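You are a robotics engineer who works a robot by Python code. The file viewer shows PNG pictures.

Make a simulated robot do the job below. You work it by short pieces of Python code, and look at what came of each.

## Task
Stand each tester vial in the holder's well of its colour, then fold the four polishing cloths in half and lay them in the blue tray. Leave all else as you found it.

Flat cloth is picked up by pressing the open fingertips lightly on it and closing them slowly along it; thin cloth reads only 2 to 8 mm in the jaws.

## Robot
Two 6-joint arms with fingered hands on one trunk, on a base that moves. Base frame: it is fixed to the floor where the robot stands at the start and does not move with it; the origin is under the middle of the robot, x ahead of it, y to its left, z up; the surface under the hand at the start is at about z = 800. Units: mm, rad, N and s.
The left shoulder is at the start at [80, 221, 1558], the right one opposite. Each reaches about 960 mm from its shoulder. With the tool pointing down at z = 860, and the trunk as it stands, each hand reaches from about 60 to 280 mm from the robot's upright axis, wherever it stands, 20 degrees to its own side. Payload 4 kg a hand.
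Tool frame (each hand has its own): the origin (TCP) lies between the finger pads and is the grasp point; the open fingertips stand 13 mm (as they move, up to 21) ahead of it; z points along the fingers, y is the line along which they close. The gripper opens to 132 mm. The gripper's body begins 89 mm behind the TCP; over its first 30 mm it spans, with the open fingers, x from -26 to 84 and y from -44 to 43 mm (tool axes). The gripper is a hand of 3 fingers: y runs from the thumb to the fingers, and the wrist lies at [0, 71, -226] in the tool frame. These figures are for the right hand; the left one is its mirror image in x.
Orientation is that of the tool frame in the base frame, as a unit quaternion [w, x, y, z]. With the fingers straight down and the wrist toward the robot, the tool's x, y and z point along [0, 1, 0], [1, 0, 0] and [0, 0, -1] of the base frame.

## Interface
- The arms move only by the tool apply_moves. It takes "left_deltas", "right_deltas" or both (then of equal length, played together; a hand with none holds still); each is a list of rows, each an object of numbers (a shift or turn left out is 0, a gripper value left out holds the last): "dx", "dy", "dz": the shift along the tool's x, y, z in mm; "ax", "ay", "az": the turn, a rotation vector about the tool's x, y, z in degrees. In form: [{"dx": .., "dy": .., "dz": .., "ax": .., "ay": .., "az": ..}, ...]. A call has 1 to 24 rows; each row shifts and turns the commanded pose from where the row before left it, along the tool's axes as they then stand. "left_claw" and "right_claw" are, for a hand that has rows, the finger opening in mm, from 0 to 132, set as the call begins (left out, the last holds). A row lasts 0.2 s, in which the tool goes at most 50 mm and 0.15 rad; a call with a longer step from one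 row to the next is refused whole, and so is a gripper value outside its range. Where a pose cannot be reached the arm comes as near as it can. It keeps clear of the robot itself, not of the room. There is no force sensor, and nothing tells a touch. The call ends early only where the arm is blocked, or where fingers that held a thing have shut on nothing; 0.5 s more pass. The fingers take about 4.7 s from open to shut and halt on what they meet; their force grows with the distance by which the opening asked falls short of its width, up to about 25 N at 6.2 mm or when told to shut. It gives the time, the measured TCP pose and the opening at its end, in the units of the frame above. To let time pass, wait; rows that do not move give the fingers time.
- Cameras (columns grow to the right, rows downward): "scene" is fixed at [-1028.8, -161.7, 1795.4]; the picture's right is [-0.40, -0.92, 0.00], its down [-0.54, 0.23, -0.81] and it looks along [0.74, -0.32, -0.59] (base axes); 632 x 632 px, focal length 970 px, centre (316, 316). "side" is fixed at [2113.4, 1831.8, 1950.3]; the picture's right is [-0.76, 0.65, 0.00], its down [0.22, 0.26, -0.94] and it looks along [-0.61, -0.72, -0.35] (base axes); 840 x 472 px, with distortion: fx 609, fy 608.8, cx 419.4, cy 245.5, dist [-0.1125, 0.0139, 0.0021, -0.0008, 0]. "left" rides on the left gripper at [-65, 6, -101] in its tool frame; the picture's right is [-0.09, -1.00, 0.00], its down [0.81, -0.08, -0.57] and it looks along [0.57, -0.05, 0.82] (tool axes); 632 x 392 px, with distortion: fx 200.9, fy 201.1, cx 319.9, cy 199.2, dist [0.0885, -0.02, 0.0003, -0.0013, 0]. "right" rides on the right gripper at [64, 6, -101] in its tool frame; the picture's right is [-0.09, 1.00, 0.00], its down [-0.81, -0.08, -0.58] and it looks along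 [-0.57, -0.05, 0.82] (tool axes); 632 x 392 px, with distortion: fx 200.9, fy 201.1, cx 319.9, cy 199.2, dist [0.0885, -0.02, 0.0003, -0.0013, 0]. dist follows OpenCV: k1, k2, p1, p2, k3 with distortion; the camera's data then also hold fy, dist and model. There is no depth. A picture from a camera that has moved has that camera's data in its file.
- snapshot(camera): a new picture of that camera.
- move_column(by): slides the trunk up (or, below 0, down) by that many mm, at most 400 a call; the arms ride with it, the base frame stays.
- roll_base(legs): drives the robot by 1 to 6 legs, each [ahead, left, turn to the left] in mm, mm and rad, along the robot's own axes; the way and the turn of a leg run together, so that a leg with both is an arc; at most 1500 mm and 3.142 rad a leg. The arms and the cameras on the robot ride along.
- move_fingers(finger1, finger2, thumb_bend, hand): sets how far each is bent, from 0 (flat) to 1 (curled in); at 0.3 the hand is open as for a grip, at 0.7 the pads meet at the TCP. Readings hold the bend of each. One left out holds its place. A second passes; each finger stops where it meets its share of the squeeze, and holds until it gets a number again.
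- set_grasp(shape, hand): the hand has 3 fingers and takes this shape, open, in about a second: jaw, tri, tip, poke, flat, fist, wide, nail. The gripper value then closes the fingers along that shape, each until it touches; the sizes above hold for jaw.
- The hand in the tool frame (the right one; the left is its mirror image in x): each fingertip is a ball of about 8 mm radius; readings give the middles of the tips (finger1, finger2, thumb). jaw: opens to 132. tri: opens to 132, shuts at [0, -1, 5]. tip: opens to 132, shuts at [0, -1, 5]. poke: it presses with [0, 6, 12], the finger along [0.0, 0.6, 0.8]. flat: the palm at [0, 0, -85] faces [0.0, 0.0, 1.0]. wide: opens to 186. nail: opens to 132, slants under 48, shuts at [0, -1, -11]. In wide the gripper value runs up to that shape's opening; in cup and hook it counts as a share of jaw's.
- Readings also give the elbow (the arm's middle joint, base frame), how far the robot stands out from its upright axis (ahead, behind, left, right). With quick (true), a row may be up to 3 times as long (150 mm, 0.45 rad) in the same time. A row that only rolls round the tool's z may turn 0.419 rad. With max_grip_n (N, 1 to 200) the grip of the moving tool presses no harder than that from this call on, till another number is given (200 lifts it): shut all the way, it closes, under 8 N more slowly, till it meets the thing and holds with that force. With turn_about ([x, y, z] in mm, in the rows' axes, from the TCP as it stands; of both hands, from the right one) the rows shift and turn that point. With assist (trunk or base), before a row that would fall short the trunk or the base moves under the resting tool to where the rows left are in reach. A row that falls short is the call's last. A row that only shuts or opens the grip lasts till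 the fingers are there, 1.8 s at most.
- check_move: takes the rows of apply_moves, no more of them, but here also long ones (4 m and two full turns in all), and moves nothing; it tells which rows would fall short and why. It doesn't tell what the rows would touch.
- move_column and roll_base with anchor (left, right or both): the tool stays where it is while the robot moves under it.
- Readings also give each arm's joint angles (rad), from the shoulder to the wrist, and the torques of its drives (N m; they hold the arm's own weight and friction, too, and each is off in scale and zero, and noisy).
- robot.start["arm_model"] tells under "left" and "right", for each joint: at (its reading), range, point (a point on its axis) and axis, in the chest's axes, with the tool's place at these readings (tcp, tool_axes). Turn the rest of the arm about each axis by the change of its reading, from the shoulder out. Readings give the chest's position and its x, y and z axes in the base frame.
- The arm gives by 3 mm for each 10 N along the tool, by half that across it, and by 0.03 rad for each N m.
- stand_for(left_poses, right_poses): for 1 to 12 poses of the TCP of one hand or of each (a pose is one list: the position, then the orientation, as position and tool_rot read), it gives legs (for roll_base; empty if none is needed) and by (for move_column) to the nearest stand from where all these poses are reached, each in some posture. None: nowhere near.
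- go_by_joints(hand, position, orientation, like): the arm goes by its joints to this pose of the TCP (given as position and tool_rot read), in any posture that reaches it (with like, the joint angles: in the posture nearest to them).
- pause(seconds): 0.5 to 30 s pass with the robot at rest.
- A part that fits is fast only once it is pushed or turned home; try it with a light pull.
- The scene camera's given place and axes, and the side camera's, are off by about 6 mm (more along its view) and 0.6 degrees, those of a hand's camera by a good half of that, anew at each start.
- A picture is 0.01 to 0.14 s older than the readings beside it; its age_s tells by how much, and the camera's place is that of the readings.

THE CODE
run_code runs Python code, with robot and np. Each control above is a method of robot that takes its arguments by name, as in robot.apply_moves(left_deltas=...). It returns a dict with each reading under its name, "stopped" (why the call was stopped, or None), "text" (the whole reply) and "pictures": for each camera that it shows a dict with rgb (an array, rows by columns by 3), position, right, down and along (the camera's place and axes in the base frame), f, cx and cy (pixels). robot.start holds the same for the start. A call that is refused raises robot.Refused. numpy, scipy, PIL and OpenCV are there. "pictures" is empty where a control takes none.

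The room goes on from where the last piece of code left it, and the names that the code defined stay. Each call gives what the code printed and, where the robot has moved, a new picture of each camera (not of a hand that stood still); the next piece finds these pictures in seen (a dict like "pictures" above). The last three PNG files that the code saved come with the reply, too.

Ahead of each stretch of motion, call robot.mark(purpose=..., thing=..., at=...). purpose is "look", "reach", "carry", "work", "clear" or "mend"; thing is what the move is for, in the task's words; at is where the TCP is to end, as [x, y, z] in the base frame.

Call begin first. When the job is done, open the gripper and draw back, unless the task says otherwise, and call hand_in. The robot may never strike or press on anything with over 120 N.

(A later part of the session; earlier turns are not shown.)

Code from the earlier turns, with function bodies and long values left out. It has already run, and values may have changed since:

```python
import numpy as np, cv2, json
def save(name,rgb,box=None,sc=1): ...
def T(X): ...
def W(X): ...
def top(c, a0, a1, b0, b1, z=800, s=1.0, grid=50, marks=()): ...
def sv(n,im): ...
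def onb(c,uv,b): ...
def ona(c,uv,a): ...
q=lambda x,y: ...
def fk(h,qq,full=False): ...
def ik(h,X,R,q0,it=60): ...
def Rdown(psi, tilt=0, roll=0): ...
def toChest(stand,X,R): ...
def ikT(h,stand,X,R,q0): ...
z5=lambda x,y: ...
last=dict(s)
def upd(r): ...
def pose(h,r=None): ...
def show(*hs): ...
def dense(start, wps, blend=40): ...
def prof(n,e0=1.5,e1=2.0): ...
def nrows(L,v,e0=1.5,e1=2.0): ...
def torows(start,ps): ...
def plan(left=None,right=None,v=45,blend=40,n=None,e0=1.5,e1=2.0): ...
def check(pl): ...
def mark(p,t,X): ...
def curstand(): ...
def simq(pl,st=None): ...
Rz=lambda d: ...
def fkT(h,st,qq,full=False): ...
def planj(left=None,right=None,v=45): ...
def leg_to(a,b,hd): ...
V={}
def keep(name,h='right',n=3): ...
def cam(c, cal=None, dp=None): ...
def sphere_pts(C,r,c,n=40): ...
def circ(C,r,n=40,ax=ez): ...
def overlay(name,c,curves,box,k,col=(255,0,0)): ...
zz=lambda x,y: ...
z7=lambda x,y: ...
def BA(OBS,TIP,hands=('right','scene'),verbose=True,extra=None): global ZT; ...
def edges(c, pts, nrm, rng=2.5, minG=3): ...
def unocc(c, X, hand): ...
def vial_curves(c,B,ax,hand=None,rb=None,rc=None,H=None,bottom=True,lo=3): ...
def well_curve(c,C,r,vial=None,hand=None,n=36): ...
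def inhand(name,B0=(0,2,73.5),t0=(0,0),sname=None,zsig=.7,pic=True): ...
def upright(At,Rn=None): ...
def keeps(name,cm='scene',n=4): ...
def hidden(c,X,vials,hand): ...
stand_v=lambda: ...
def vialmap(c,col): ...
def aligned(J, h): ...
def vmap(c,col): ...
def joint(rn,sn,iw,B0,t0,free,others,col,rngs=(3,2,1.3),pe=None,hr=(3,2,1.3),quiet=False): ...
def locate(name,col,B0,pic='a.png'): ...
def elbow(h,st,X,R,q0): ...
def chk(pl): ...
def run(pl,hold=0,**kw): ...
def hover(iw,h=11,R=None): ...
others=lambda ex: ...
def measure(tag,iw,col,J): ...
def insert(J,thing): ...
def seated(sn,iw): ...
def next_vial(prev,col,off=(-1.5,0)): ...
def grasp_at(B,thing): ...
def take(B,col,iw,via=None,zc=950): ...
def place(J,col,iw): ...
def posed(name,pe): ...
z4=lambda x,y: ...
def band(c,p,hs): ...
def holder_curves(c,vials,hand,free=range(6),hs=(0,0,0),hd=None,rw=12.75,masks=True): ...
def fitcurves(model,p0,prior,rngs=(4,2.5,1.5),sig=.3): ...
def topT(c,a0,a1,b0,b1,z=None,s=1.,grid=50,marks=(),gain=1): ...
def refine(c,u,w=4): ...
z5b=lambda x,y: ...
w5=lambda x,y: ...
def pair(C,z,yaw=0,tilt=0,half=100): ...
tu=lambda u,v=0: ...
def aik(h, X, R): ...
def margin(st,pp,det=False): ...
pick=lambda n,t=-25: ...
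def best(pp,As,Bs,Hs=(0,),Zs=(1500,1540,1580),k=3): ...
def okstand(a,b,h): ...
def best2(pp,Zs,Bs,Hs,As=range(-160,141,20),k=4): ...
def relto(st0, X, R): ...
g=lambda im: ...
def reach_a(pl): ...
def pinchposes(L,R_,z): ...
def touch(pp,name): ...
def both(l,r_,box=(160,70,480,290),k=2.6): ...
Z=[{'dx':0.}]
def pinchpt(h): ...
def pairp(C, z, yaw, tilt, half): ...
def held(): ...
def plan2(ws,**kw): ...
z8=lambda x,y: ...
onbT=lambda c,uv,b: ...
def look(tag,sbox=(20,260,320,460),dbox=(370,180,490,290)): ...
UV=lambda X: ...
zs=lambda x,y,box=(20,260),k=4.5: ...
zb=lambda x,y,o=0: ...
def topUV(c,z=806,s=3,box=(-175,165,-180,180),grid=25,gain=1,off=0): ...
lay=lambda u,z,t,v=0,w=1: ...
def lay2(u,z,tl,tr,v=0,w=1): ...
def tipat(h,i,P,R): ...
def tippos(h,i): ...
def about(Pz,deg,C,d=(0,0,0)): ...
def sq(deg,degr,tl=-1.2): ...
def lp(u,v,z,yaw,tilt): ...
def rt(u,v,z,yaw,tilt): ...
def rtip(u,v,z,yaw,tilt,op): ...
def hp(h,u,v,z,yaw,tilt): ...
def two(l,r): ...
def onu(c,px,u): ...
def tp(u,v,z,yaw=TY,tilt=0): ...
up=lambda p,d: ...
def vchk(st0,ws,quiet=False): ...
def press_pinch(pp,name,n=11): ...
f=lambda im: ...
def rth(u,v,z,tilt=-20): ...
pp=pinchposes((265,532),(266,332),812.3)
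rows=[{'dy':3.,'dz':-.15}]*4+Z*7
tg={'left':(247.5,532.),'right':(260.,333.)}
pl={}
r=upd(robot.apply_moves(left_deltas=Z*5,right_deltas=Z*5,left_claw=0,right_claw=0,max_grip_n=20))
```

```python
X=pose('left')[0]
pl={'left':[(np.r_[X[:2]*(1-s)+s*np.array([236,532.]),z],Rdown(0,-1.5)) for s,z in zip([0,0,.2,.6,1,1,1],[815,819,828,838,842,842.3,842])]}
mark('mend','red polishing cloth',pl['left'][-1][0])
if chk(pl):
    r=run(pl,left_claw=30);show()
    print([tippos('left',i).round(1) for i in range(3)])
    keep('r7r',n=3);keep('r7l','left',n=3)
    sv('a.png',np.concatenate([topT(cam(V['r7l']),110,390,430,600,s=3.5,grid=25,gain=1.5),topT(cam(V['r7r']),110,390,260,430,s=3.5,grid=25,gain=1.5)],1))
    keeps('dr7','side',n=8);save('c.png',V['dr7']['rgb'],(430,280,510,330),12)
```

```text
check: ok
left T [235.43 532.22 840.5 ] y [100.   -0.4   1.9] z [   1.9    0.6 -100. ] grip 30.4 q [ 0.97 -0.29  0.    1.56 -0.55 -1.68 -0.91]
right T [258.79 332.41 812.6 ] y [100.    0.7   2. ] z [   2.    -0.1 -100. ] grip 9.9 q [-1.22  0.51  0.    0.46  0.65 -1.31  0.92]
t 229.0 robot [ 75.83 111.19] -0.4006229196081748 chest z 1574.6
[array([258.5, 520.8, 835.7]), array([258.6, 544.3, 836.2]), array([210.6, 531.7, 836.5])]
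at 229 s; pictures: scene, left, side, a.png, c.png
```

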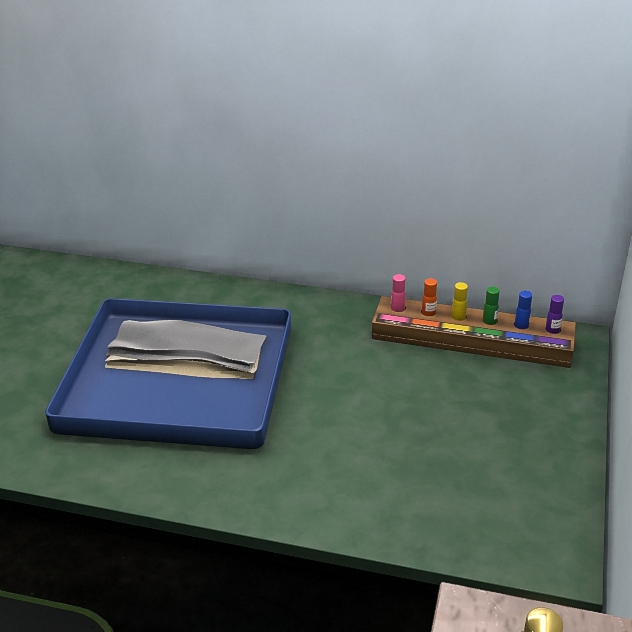

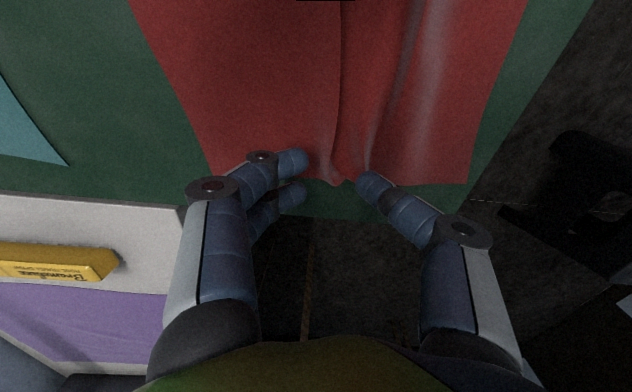

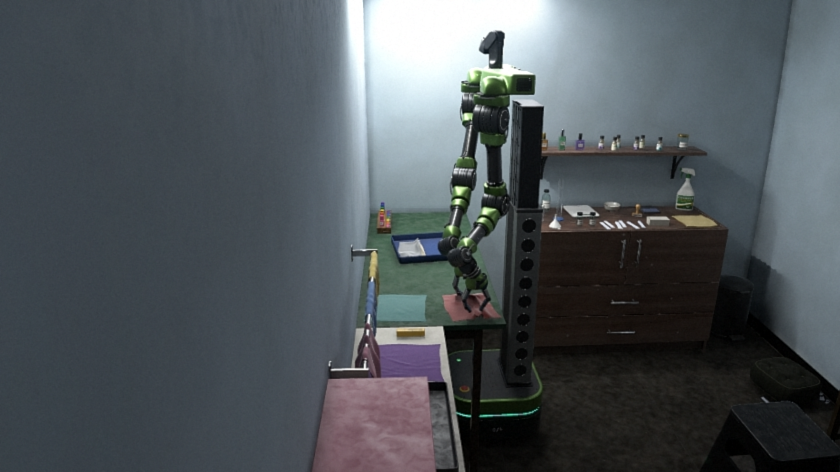

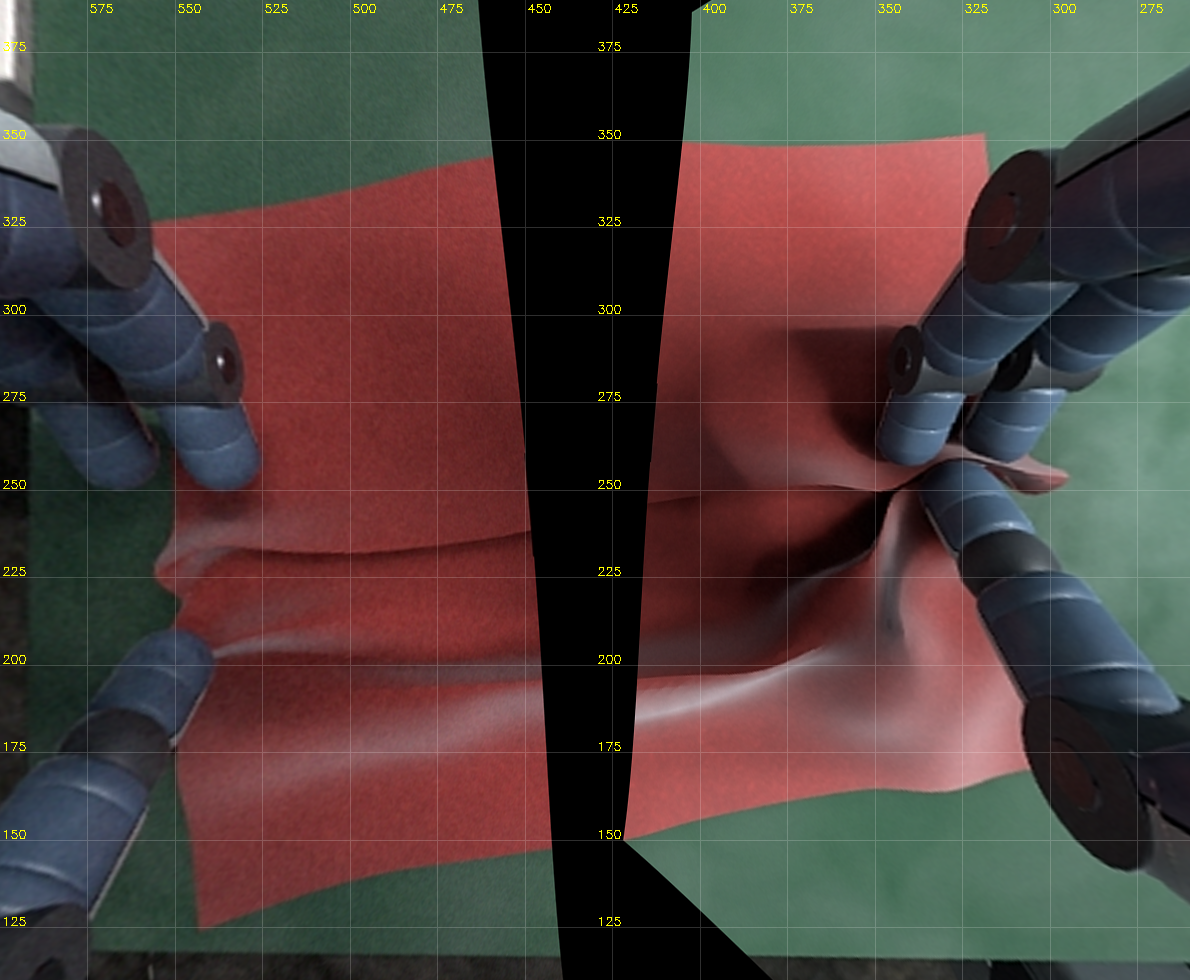

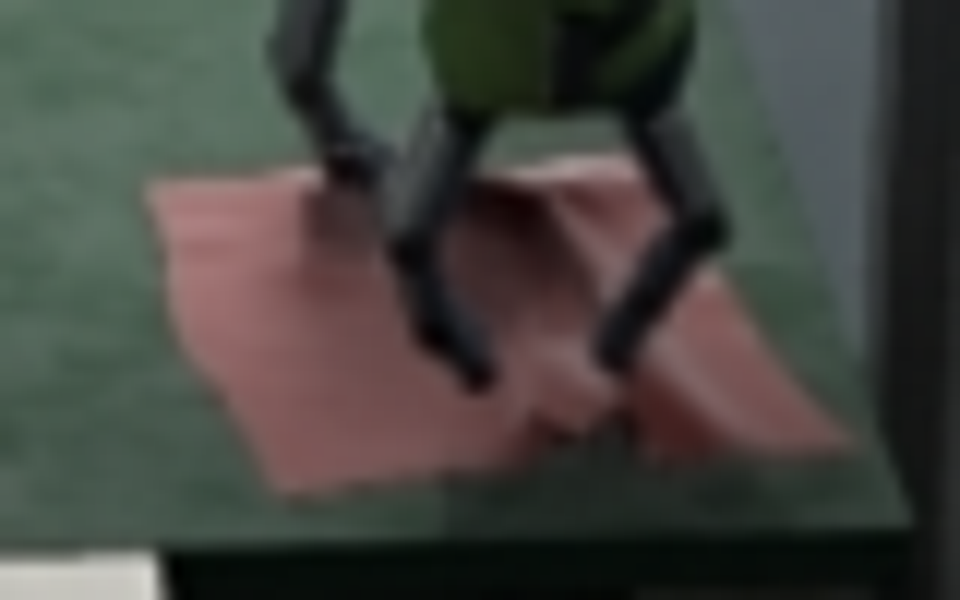

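```python
X=pose('left')[0]
pl={'left':[(np.r_[X[:2]*(1-s)+s*np.array([226.8,528.]),z],Rdown(0,-1.5)) for s,z in zip([.6,1,1,1,1,1],[838,832,824,817,813,812])]}
mark('mend','red polishing cloth',pl['left'][-1][0])
if chk(pl):
    r=run(pl,left_claw=22);show()
    print([tippos('left',i).round(1) for i in range(3)])
    keep('r8l','left',n=2)
    r=upd(robot.apply_moves(left_deltas=Z*5,left_claw=0,max_grip_n=20));print(r['stopped']);show()
    print([tippos('left',i).round(1) for i in range(3)])
    keep('r9r',n=3);keep('r9l','left',n=3)
    sv('a.png',np.concatenate([topT(cam(V['r8l']),110,390,430,600,s=3.2,grid=25,gain=1.5),topT(cam(V['r9l']),110,390,430,600,s=3.2,grid=25,gain=1.5),topT(cam(V['r9r']),110,390,260,430,s=3.2,grid=25,gain=1.5)],1))
```

```text
check: ok
left T [226.98 527.8  814.3 ] y [100.    0.5   2.7] z [   2.7    0.  -100. ] grip 23.1 q [ 1.   -0.28  0.    1.47 -0.55 -1.6  -0.89]
right T [258.71 332.35 812.6 ] y [100.    0.7   1.9] z [   1.9    0.2 -100. ] grip 9.9 q [-1.22  0.51  0.    0.45  0.65 -1.31  0.92]
t 230.8 robot [ 75.83 111.19] -0.4006229196081748 chest z 1574.7
[array([245.2, 515.7, 810. ]), array([246.5, 539.7, 809.8]), array([208.2, 527.7, 810.8])]
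None
left T [229.16 528.08 815.1 ] y [99.9  0.3  3.3] z [  3.3  -0.1 -99.9] grip 0.0 q [ 1.   -0.28  0.    1.47 -0.54 -1.6  -0.89]
right T [258.71 332.35 812.6 ] y [100.    0.7   1.7] z [   1.7    0.3 -100. ] grip 9.9 q [-1.22  0.51  0.    0.46  0.65 -1.31  0.92]
t 233.6 robot [ 75.89 111.11] -0.4006229196081748 chest z 1574.6
[array([236. , 515.6, 811.8]), array([235.6, 539.8, 810. ]), array([221.1, 527.9, 811.9])]
at 234 s; pictures: scene, left, side, a.png
```

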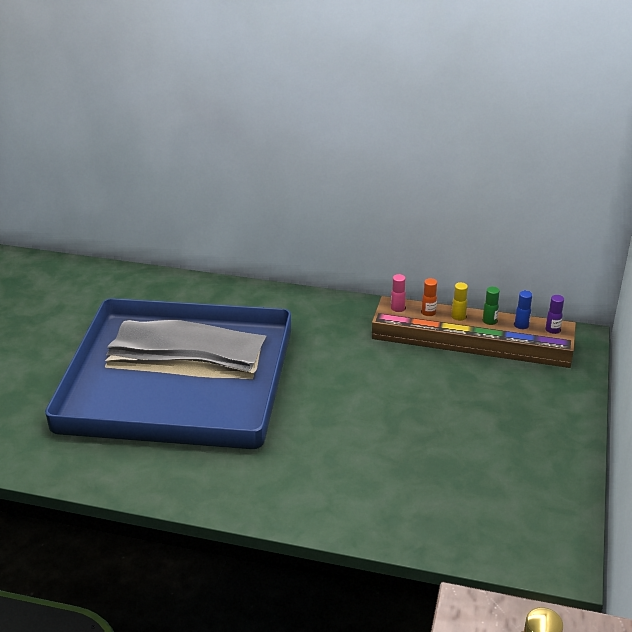

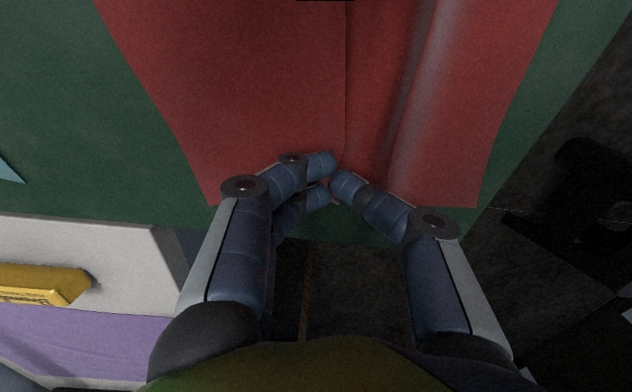

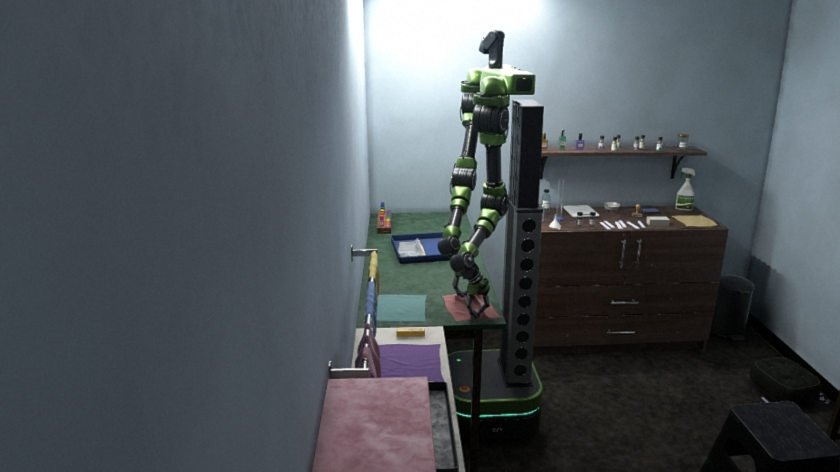

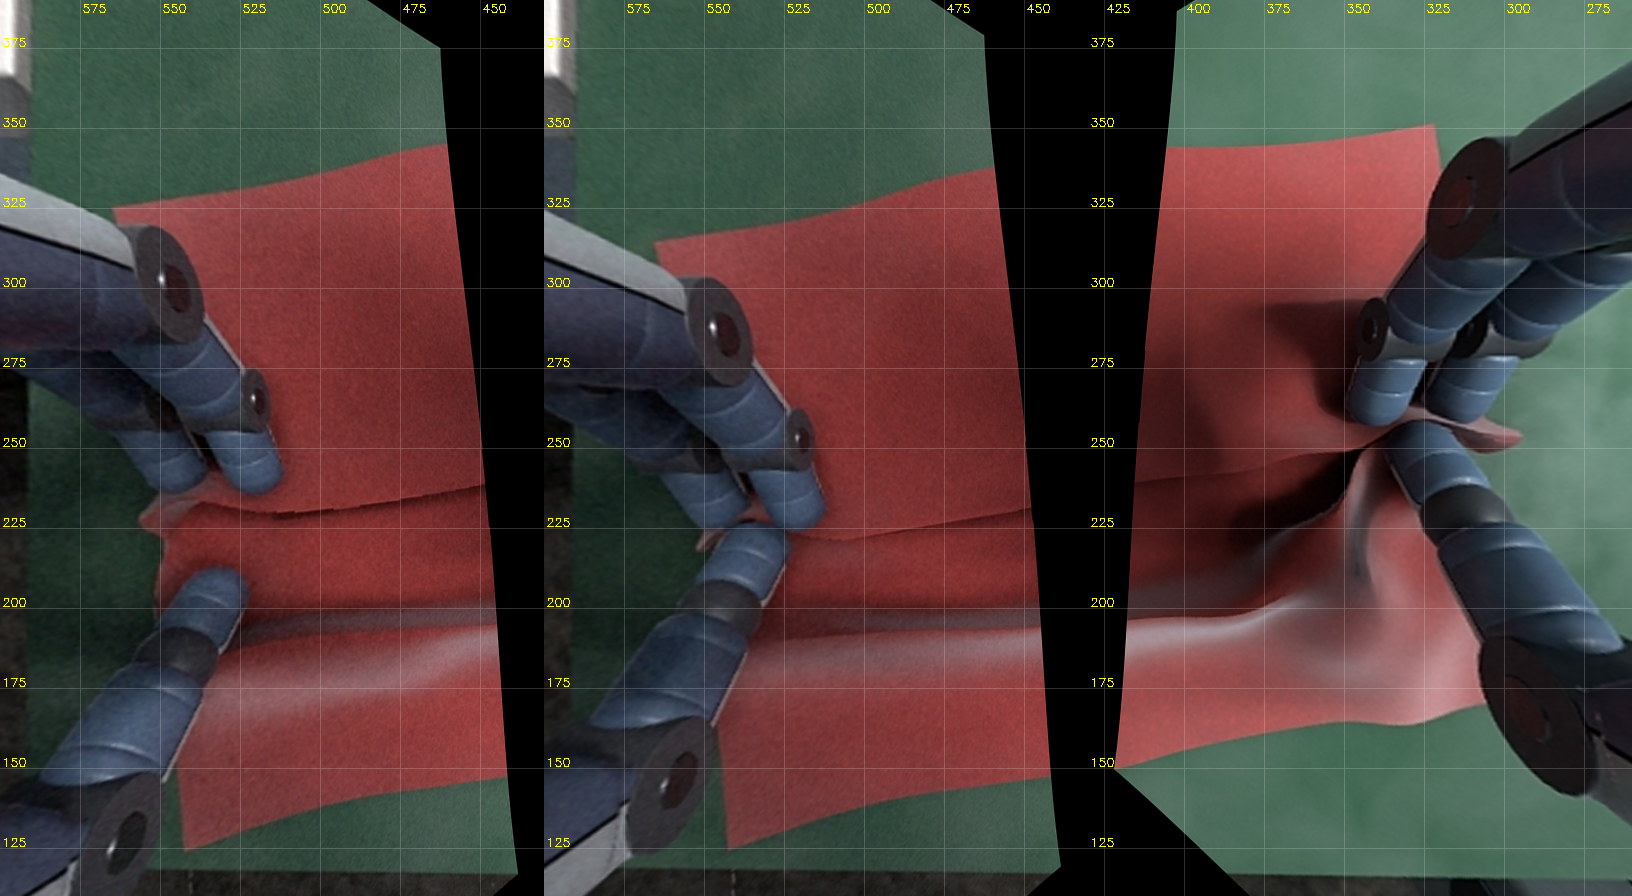

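```python
def lth(a,b,z,tilt,op=60):
    R=Rdown(0,tilt);return (np.array([a,b,z])-R@np.array([0,-(op/2+8.9),3.7]),R)
X=pose('left')[0]
L=[(X+[0,0,1],Rdown(0,-2)),(X+[1,0,6],Rdown(0,-2)),(X+[8,0,16],Rdown(0,-3)),(X+[26,1,26],Rdown(0,-5)),(X+[52,2,30],Rdown(0,-7)),(X+[78,3,29],Rdown(0,-9)),
   lth(295,532,826,-11),lth(301,533,819,-12),lth(302,533,813,-12),lth(302,533,809.5,-12),lth(302,533,808.6,-12)]
L+=[lth(302+54*s,533,808.6,-12) for s in(.1,.3,.52,.74,.92,1)]
L+=[lth(355,533,816,-12),lth(335,533,835,-10),lth(295,533,848,-7),lth(255,532,850,-4),lth(228,532,846,-1.5),lth(221,532,843,-.5)]
pl={'left':L};simq(pl)
mark('mend','red polishing cloth',lth(356,533,809,-12)[0])
if chk(pl):
    r=run(pl,left_claw=60);show()
    keep('r10r',n=3);keep('r10l','left',n=3)
    sv('a.png',np.concatenate([topT(cam(V['r10l']),110,410,430,600,s=3.5,grid=25,gain=1.5),topT(cam(V['r10r']),110,410,260,430,s=3.5,grid=25,gain=1.5)],1))
    keeps('dr10','side',n=8);save('c.png',V['dr10']['rgb'],(430,280,510,330),12)
```

```text
left 23 rows maxerr 0.3 min [ 0.67 -0.29  0.    1.31 -0.54 -1.78 -0.89] max [ 0.98 -0.06  0.    1.57 -0.3  -1.61 -0.63] end [ 0.87 -0.24  0.    1.54 -0.52 -1.76 -0.84]
check: ok
left T [257.87 531.97 843.3 ] y [100.    0.    0.4] z [   0.4    0.  -100. ] grip 60.7 q [ 0.89 -0.25  0.    1.54 -0.53 -1.74 -0.85]
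right T [258.45 332.53 812.5 ] y [100.    0.9   1.8] z [   1.8    0.  -100. ] grip 9.9 q [-1.22  0.51  0.    0.46  0.65 -1.31  0.92]
t 238.7 robot [ 75.89 111.11] -0.4006229196081748 chest z 1574.6
at 239 s; pictures: scene, left, side, a.png, c.png
```

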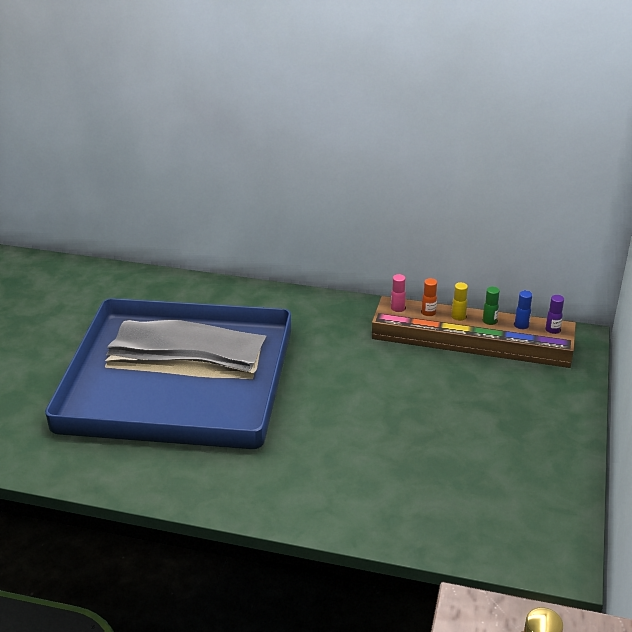

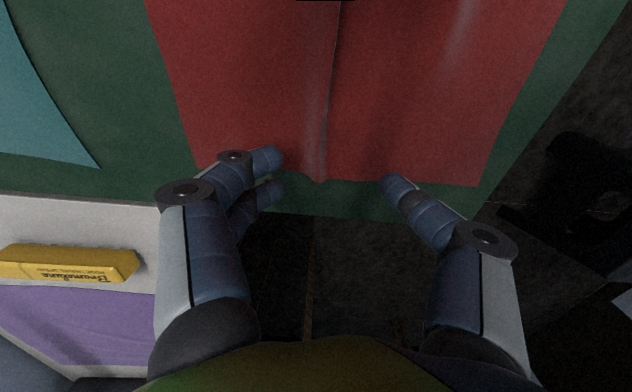

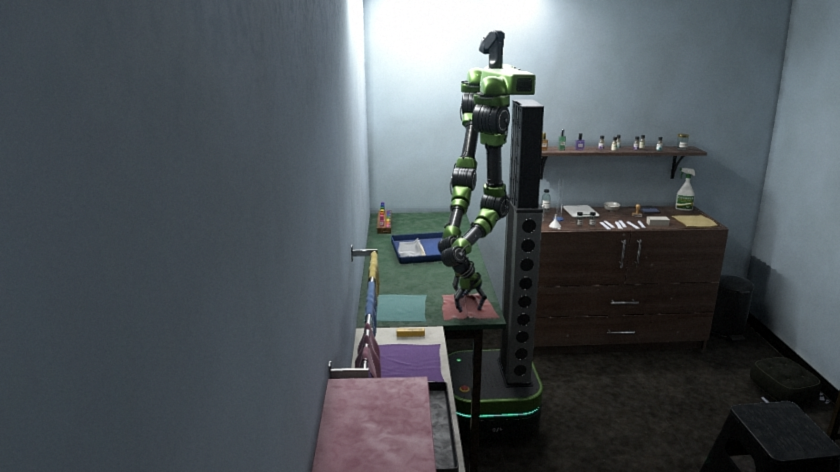

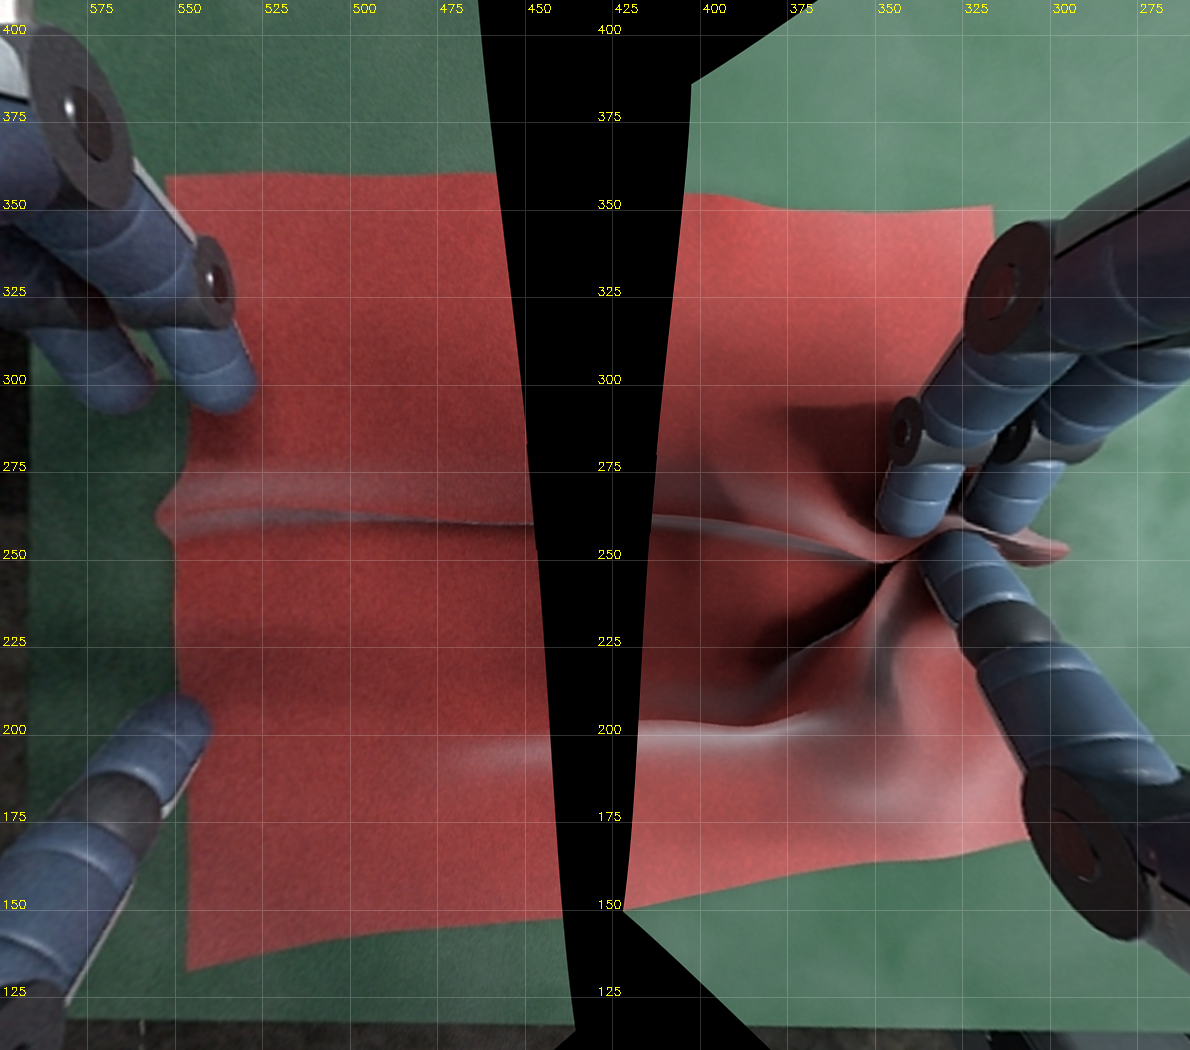

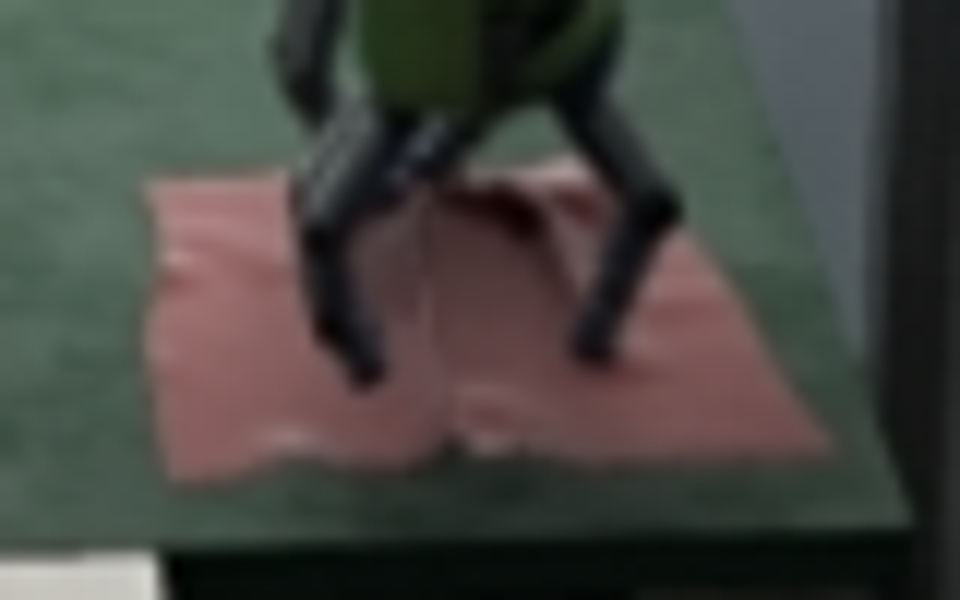

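```python
X=pose('left')[0]
pl={'left':[(np.r_[X[:2]*(1-s)+s*np.array([253.,526.5]),z],Rdown(0,-1.5)) for s,z in zip([.5,.9,1,1,1,1,1],[840,835,828,821,816,813,812])]}
mark('mend','red polishing cloth',pl['left'][-1][0])
if chk(pl):
    r=run(pl,left_claw=38);show()
    print([tippos('left',i).round(1) for i in range(3)])
    keep('r11l','left',n=2)
    r=upd(robot.apply_moves(left_deltas=Z*7,left_claw=0,max_grip_n=20));print(r['stopped']);show()
    print([tippos('left',i).round(1) for i in range(3)])
    keep('r12r',n=3);keep('r12l','left',n=3)
    sv('a.png',np.concatenate([topT(cam(V['r11l']),110,390,430,600,s=3.2,grid=25,gain=1.5),topT(cam(V['r12l']),110,390,430,600,s=3.2,grid=25,gain=1.5),topT(cam(V['r12r']),110,390,260,430,s=3.2,grid=25,gain=1.5)],1))
    keeps('dr12','side',n=8);save('c.png',V['dr12']['rgb'],(430,280,510,330),12)
```

```text
check: ok
left T [254.15 526.62 814.6 ] y [100.    0.2   2.4] z [   2.4    0.4 -100. ] grip 37.0 q [ 0.9  -0.24  0.    1.44 -0.51 -1.65 -0.81]
right T [258.37 332.47 812.5 ] y [100.    0.9   1.7] z [   1.7    0.3 -100. ] grip 9.9 q [-1.22  0.51  0.    0.45  0.65 -1.31  0.92]
t 240.6 robot [ 75.89 111.11] -0.4006229196081748 chest z 1574.7
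[array([280.4, 515.7, 810.9]), array([280.5, 538.7, 811.1]), array([228.4, 526.4, 810.9])]
None
left T [254.57 526.57 814.1 ] y [100.    0.2   2.9] z [   2.9    0.4 -100. ] grip 9.2 q [ 0.9  -0.24  0.    1.44 -0.51 -1.64 -0.82]
right T [258.45 332.53 812.5 ] y [100.    0.9   1.8] z [   1.8    0.  -100. ] grip 9.9 q [-1.22  0.51  0.    0.46  0.65 -1.31  0.92]
t 244.2 robot [ 75.89 111.11] -0.4006229196081748 chest z 1574.6
[array([254.7, 514.6, 809.7]), array([255.7, 538.4, 811.4]), array([240.1, 526.2, 813.1])]
at 244 s; pictures: scene, left, side, a.png, c.png
```

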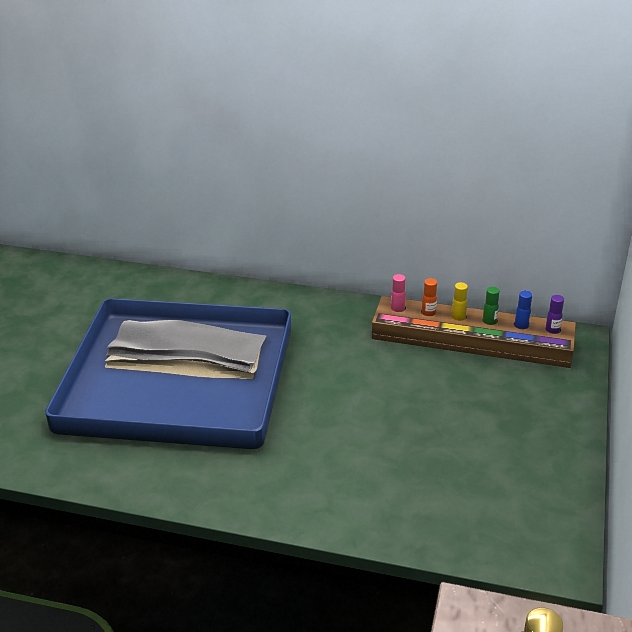

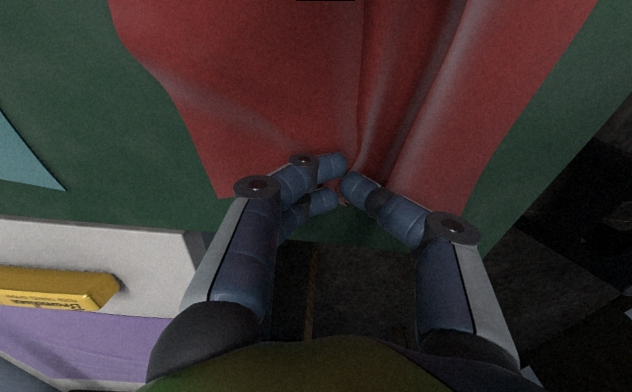

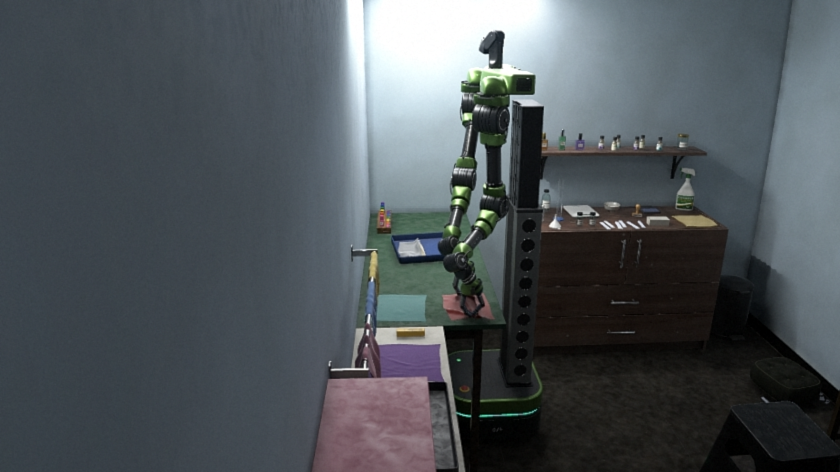

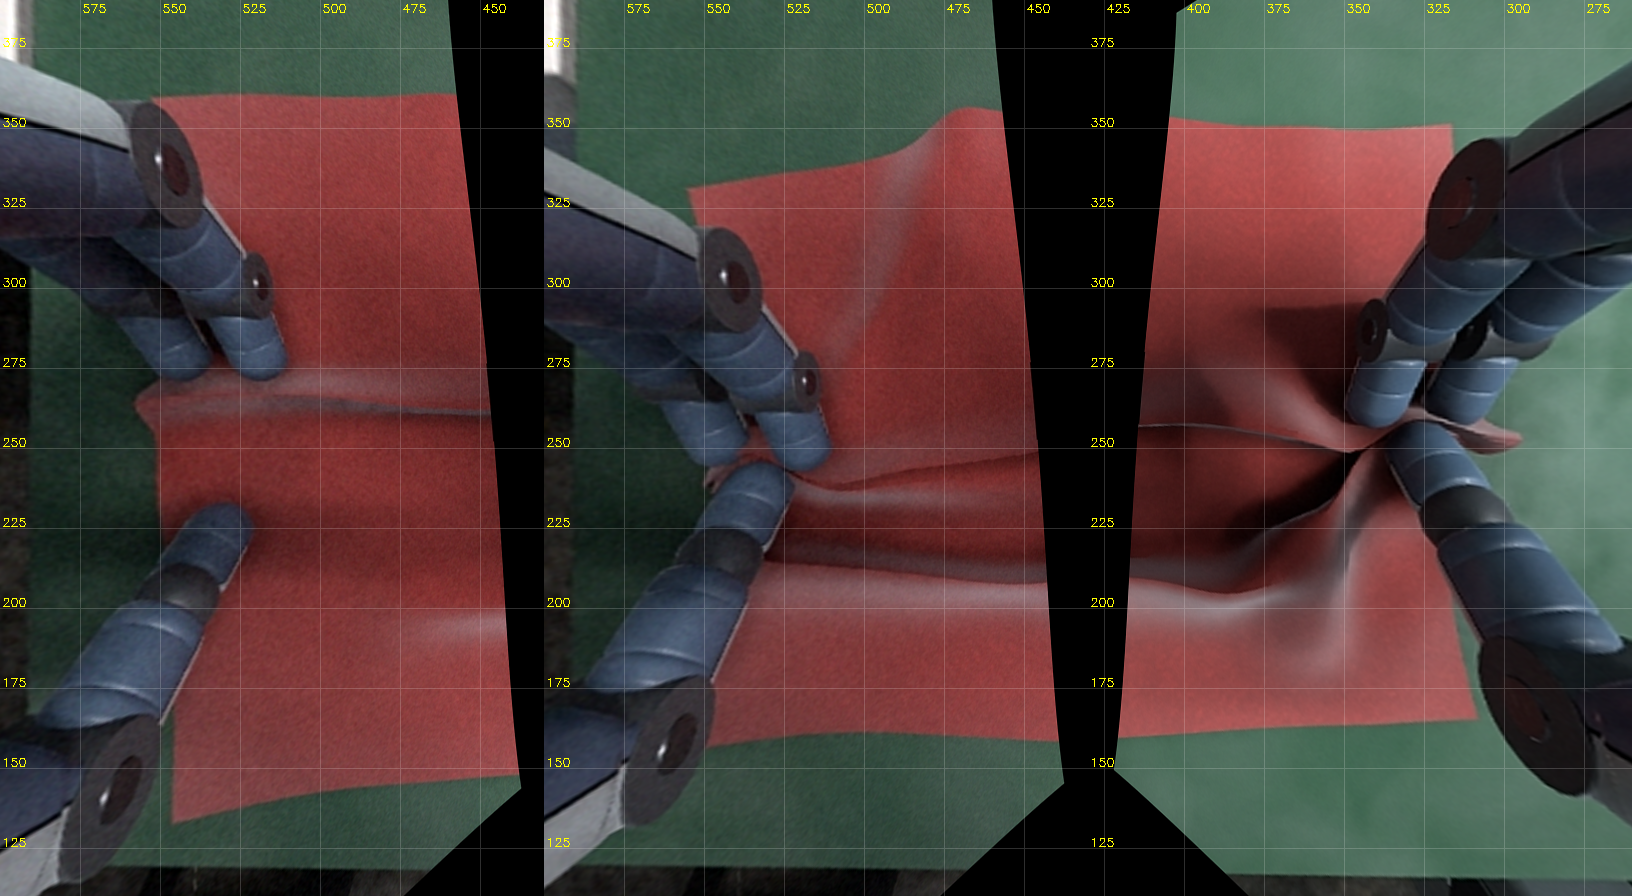

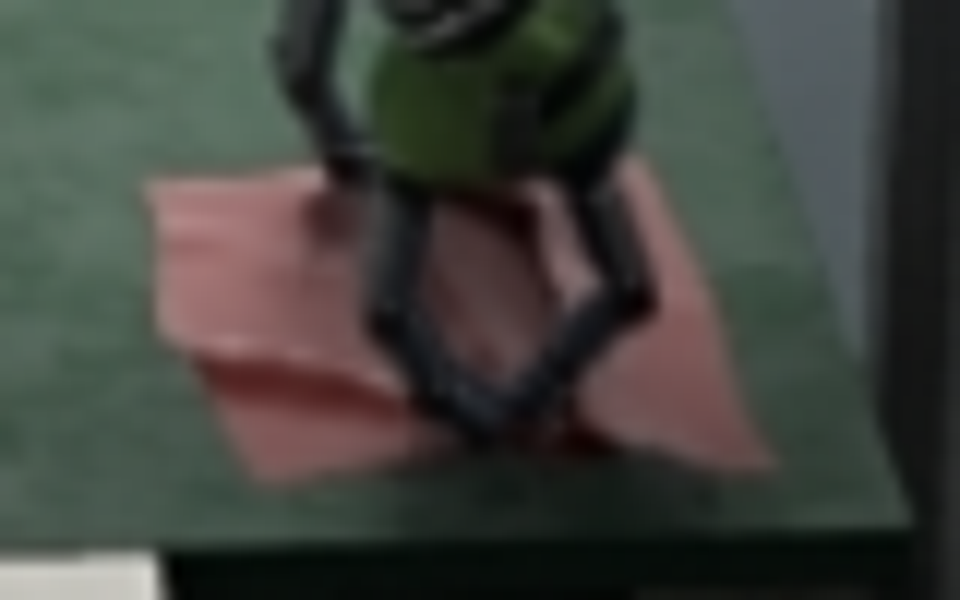

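```python
PP={h:pinchpt(h) for h in('left','right')};C0,yw0,HALF=held();print(PP,C0,yw0,HALF)
HALF=97.5
lift=[pairp((268,425),870,yw0*.6,-4,HALF),pairp((335,385),950,0,-17,HALF+.5)]
pl=plan2(lift,v=32,blend=30);simq(pl);chk(pl)
near=[lay(-184,945,-10),lay(-180,908,-7),lay(-122,868,-5),lay(-52,852,-6),lay(-30,832,-8)]
for st0 in[(76,111,-15,1574.5),(76,111,-20,1574.5),(70,95,-15,1574.5),(60,90,-15,1574.5),(60,80,-10,1574.5),(50,70,-8,1574.5),(60,100,-20,1574.5),(70,100,-25,1574.5)]:
    print(okstand(*st0[:3]),round(margin(st0,near),3),end=' ');vchk(st0,[pairp((370,250),950,-8,-20,HALF),pairp((330,-20),950,0,-17,HALF),pairp((260,-200),948,5,-12,HALF)]+near)
```

```text
{'left': array([ 0.  , -6.97,  2.1 ]), 'right': array([ 0.  , -0.85,  1.8 ])} [252.65 429.54 811.24] 2.94171473956609 97.14662481574284
left 7 rows maxerr 0.2 min [ 0.7  -0.37  0.    1.49 -0.49 -1.92 -0.83] max [ 0.88 -0.25  0.    1.99 -0.27 -1.69 -0.74] end [ 0.7  -0.37  0.    1.99 -0.27 -1.92 -0.74]
right 7 rows maxerr 0.2 min [-1.21  0.16  0.    0.61  0.37 -1.78  0.96] max [-1.15  0.45  0.    1.46  0.63 -1.39  1.19] end [-1.15  0.16  0.    1.46  0.37 -1.78  1.19]
check: ok
True 0.132 (76, 111, -15, 1574.5) ["left hand would fall short: row 1, 2, 3, 4, 5, 6, 7, 8 (row 1: the arm would meet the robot's body; short by 78.0 mm and 0.14 rad; no clear posture reaches the last pose "]
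True 0.104 (76, 111, -20, 1574.5) ["left hand would fall short: row 1, 2, 3, 4, 5, 6, 7, 8 (row 1: the arm would meet the robot's body; short by 79.0 mm and 0.175 rad; no clear posture reaches the last pose"]
True 0.102 (70, 95, -15, 1574.5) ["left hand would fall short: row 1, 2, 3, 4, 5, 6, 7, 8 (row 1: the arm would meet the robot's body; short by 64.0 mm and 0.122 rad; no clear posture reaches the last pose"]
True 0.097 (60, 90, -15, 1574.5) ["left hand would fall short: row 1, 2, 3, 4, 5, 6, 7, 8 (row 1: the arm would meet the robot's body; short by 48.0 mm and 0.087 rad; no clear posture reaches the last pose"]
True 0.052 (60, 80, -10, 1574.5) ["left hand would fall short: row 1, 2, 3, 4, 5, 6, 7, 8 (row 1: the arm would meet the robot's body; short by 22.0 mm and 0.035 rad; no clear posture reaches the last pose"]
True 0.036 (50, 70, -8, 1574.5) ["left hand would fall short: row 2 (row 2: the arm would meet the robot's body; short by 256.0 mm and 0.14 rad; no clear posture reaches the last pose from here; it does w"]
True 0.075 (60, 100, -20, 1574.5) ["left hand would fall short: row 1, 2, 3, 4, 5, 6, 7, 8 (row 1: the arm would meet the robot's body; short by 61.0 mm and 0.14 rad; no clear posture reaches the last pose ", 'right hand would fall short: row 3 (row 3: joint 5 at its end (1 is at the shoulder); short by 178.0 mm and 0.122 rad; another posture of the arm reaches the last pose; w']
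True 0.063 (70, 100, -25, 1574.5) ["left hand would fall short: row 1, 2, 3, 4, 5, 6, 7, 8 (row 1: the arm would meet the robot's body; short by 63.0 mm and 0.175 rad; no clear posture reaches the last pose", 'right hand would fall short: row 2, 3 (row 2: joint 5 at its end (1 is at the shoulder); short by 12.0 mm and 0.017 rad; another posture of the arm reaches the last pose;']
at 244 s; pictures: scene, side
```

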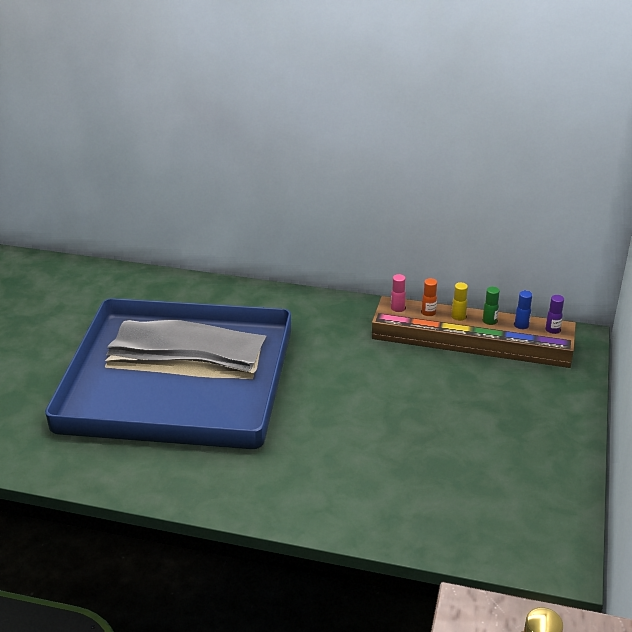

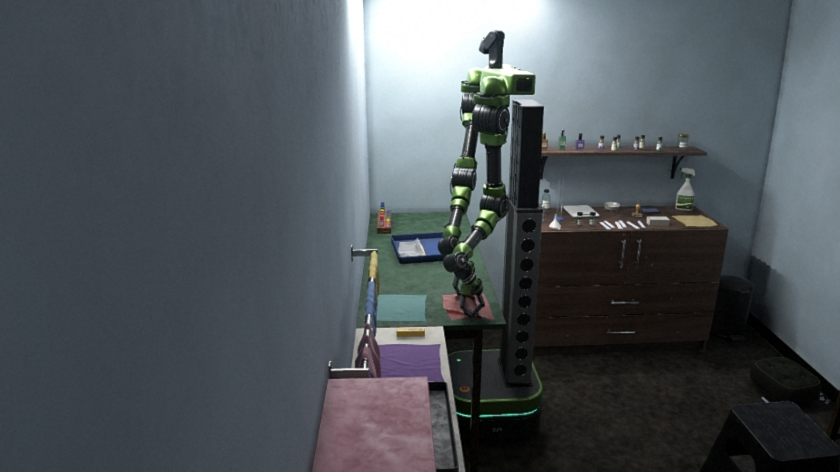

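```python
def vw(st0,ws):
    st=curstand();dz=st[3]-st0[3]
    return [{h:(lambda p:(p[0]+[0,0,dz],p[1]))(relto(st0,*w[h])) for h in w} for w in ws]
def vchk2(W_):
    pl={h:[w[h] for w in W_] for h in('left','right')}
    t=robot.check_move(**{h+'_deltas':torows(pose(h),p) for h,p in pl.items()})['text'];L=[l for l in t.split('\n') if 'short' in l]
    print([l[:150] for l in L] or 'ok');return not L
carry=[pairp((268,425),870,yw0*.6,-4,HALF),pairp((345,390),945,0,-16,HALF+.5),pairp((420,290),948,0,-22,HALF+1),pairp((425,130),948,4,-22,HALF+1),pairp((390,-10),948,12,-19,HALF+1)]
vchk2(carry)
for st0 in[(76,111,-15,1574.5),(76,111,-20,1574.5),(70,95,-15,1574.5),(60,90,-15,1574.5),(60,80,-10,1574.5),(50,70,-8,1574.5)]:
    print(st0,end=' ');vchk2(carry+vw(st0,[pairp((285,-190),948,4,-13,HALF)]+near))
```

```text
ok
(76, 111, -15, 1574.5) ok
(76, 111, -20, 1574.5) ok
(70, 95, -15, 1574.5) ok
(60, 90, -15, 1574.5) ok
(60, 80, -10, 1574.5) ok
(50, 70, -8, 1574.5) ok
at 244 s; pictures: scene, side
```

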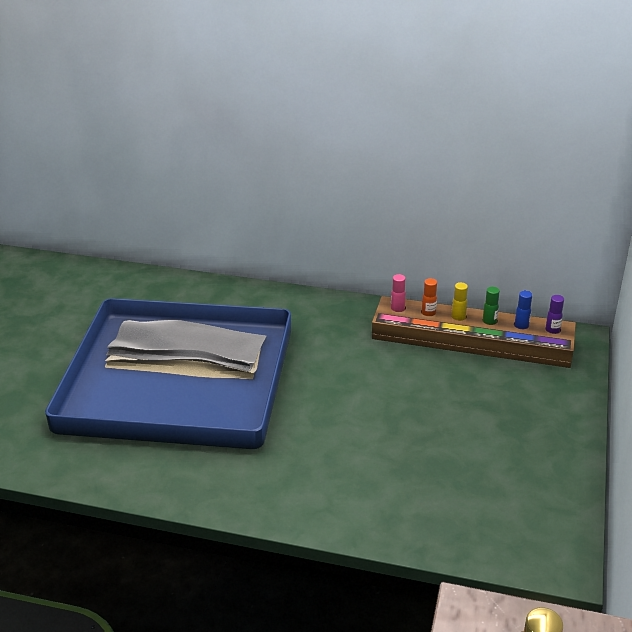

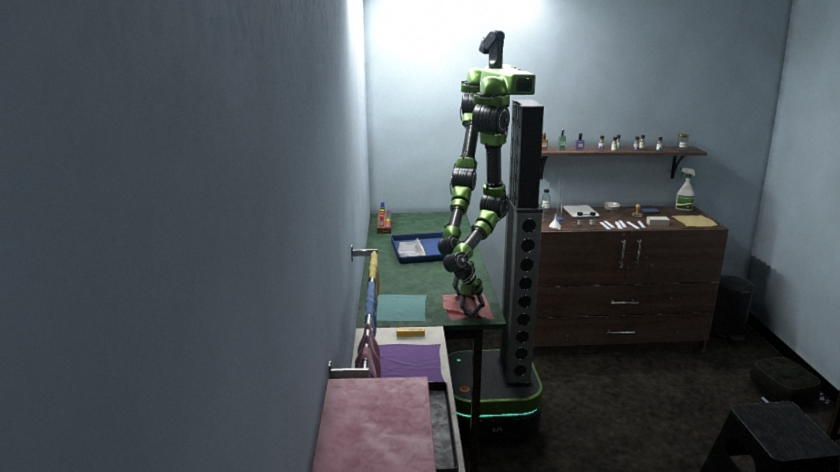

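```python
carry=[pairp((264,427),872,yw0*.6,-4,HALF),pairp((345,390),952,0,-17,HALF+.5),pairp((420,290),955,0,-23,HALF+1),pairp((425,130),955,4,-23,HALF+1),pairp((385,-10),955,15,-19,HALF+1)]
pl=plan2(carry,v=42,blend=50);simq(pl)
if chk(pl):
    mark('carry','red polishing cloth',lay(-184,950,-10)['right'][0])
    r=run(pl,left_claw=0,right_claw=0);show()
    if not r.get('bad'):
        r=upd(robot.roll_base(legs=[leg_to(70,100,-15)]));print(r['stopped']);show()
        PP={h:pinchpt(h) for h in('left','right')};print(PP,held())
        pl=plan2([lay(-184,952,-10)],v=40);simq(pl)
        if chk(pl):
            r=run(pl,left_claw=0,right_claw=0);show()
        look('r13',sbox=(0,250,300,490))
```

```text
left 17 rows maxerr 0.0 min [-0.87 -0.36  0.    1.51 -0.49 -1.94 -0.84] max [ 0.89 -0.17  0.    2.    0.34 -1.7   1.2 ] end [-0.87 -0.17  0.    1.84  0.34 -1.82  1.2 ]
right 17 rows maxerr 0.2 min [-1.21 -0.35  0.    0.65 -0.09 -1.99 -0.26] max [-0.03  0.43  0.    1.98  0.62 -1.41  1.16] end [-0.03 -0.35  0.    1.98 -0.09 -1.99 -0.26]
check: ok
left T [362.26  86.02 958.7 ] y [91.4 24.5 32.4] z [ 31.3   8.1 -94.6] grip 6.6 q [-0.89 -0.19  0.    1.86  0.35 -1.81  1.22]
right T [ 408.36 -107.16  954.2 ] y [91.5 24.2 32.3] z [ 31.2   8.3 -94.6] grip 8.9 q [-0.02 -0.37  0.    1.99 -0.09 -1.98 -0.26]
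t 248.9 robot [ 75.89 111.11] -0.4006229196081748 chest z 1574.5
None
left T [342.53   7.63 958.  ] y [94.6  1.4 32.3] z [ 32.3   0.1 -94.6] grip 6.6 q [-0.89 -0.19  0.    1.86  0.35 -1.8   1.21]
right T [ 339.91 -191.73  954.4 ] y [94.6  0.9 32.5] z [ 32.5   0.4 -94.6] grip 8.9 q [-0.02 -0.37  0.    1.99 -0.09 -1.98 -0.26]
t 250.4 robot [79.21 97.68] -14.495384679826426 chest z 1574.5
{'left': array([ 0.  , -7.15,  1.83]), 'right': array([ 0.  , -1.88,  1.72])} (array([337.53, -92.1 , 953.06]), np.float64(0.6727177512886072), np.float64(99.646264295129))
left 7 rows maxerr 0.2 min [-1.23 -0.17  0.    1.46  0.37 -1.79  1.27] max [-0.93  0.16  0.    1.84  0.53 -1.6   1.62] end [-1.23  0.16  0.    1.46  0.53 -1.6   1.62]
right 7 rows maxerr 0.0 min [ 0.03 -0.39  0.    1.94 -0.47 -1.98 -1.1 ] max [ 0.65 -0.31  0.    2.   -0.12 -1.89 -0.33] end [ 0.65 -0.31  0.    1.94 -0.47 -1.89 -1.1 ]
check: ok
left T [ 216.22 -153.96  954.6 ] y [97.8 10.7 17.7] z [ 17.7   1.7 -98.4] grip 6.6 q [-1.23  0.16  0.    1.46  0.52 -1.6   1.61]
right T [ 232.98 -350.38  954.2 ] y [97.8 11.4 17.5] z [ 17.4   1.7 -98.5] grip 8.6 q [ 0.64 -0.31  0.    1.94 -0.46 -1.89 -1.1 ]
t 252.4 robot [79.19 97.54] -14.495384679826426 chest z 1574.5
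at 253 s; pictures: scene, right, left, side, a.png, b.png, c.png
```

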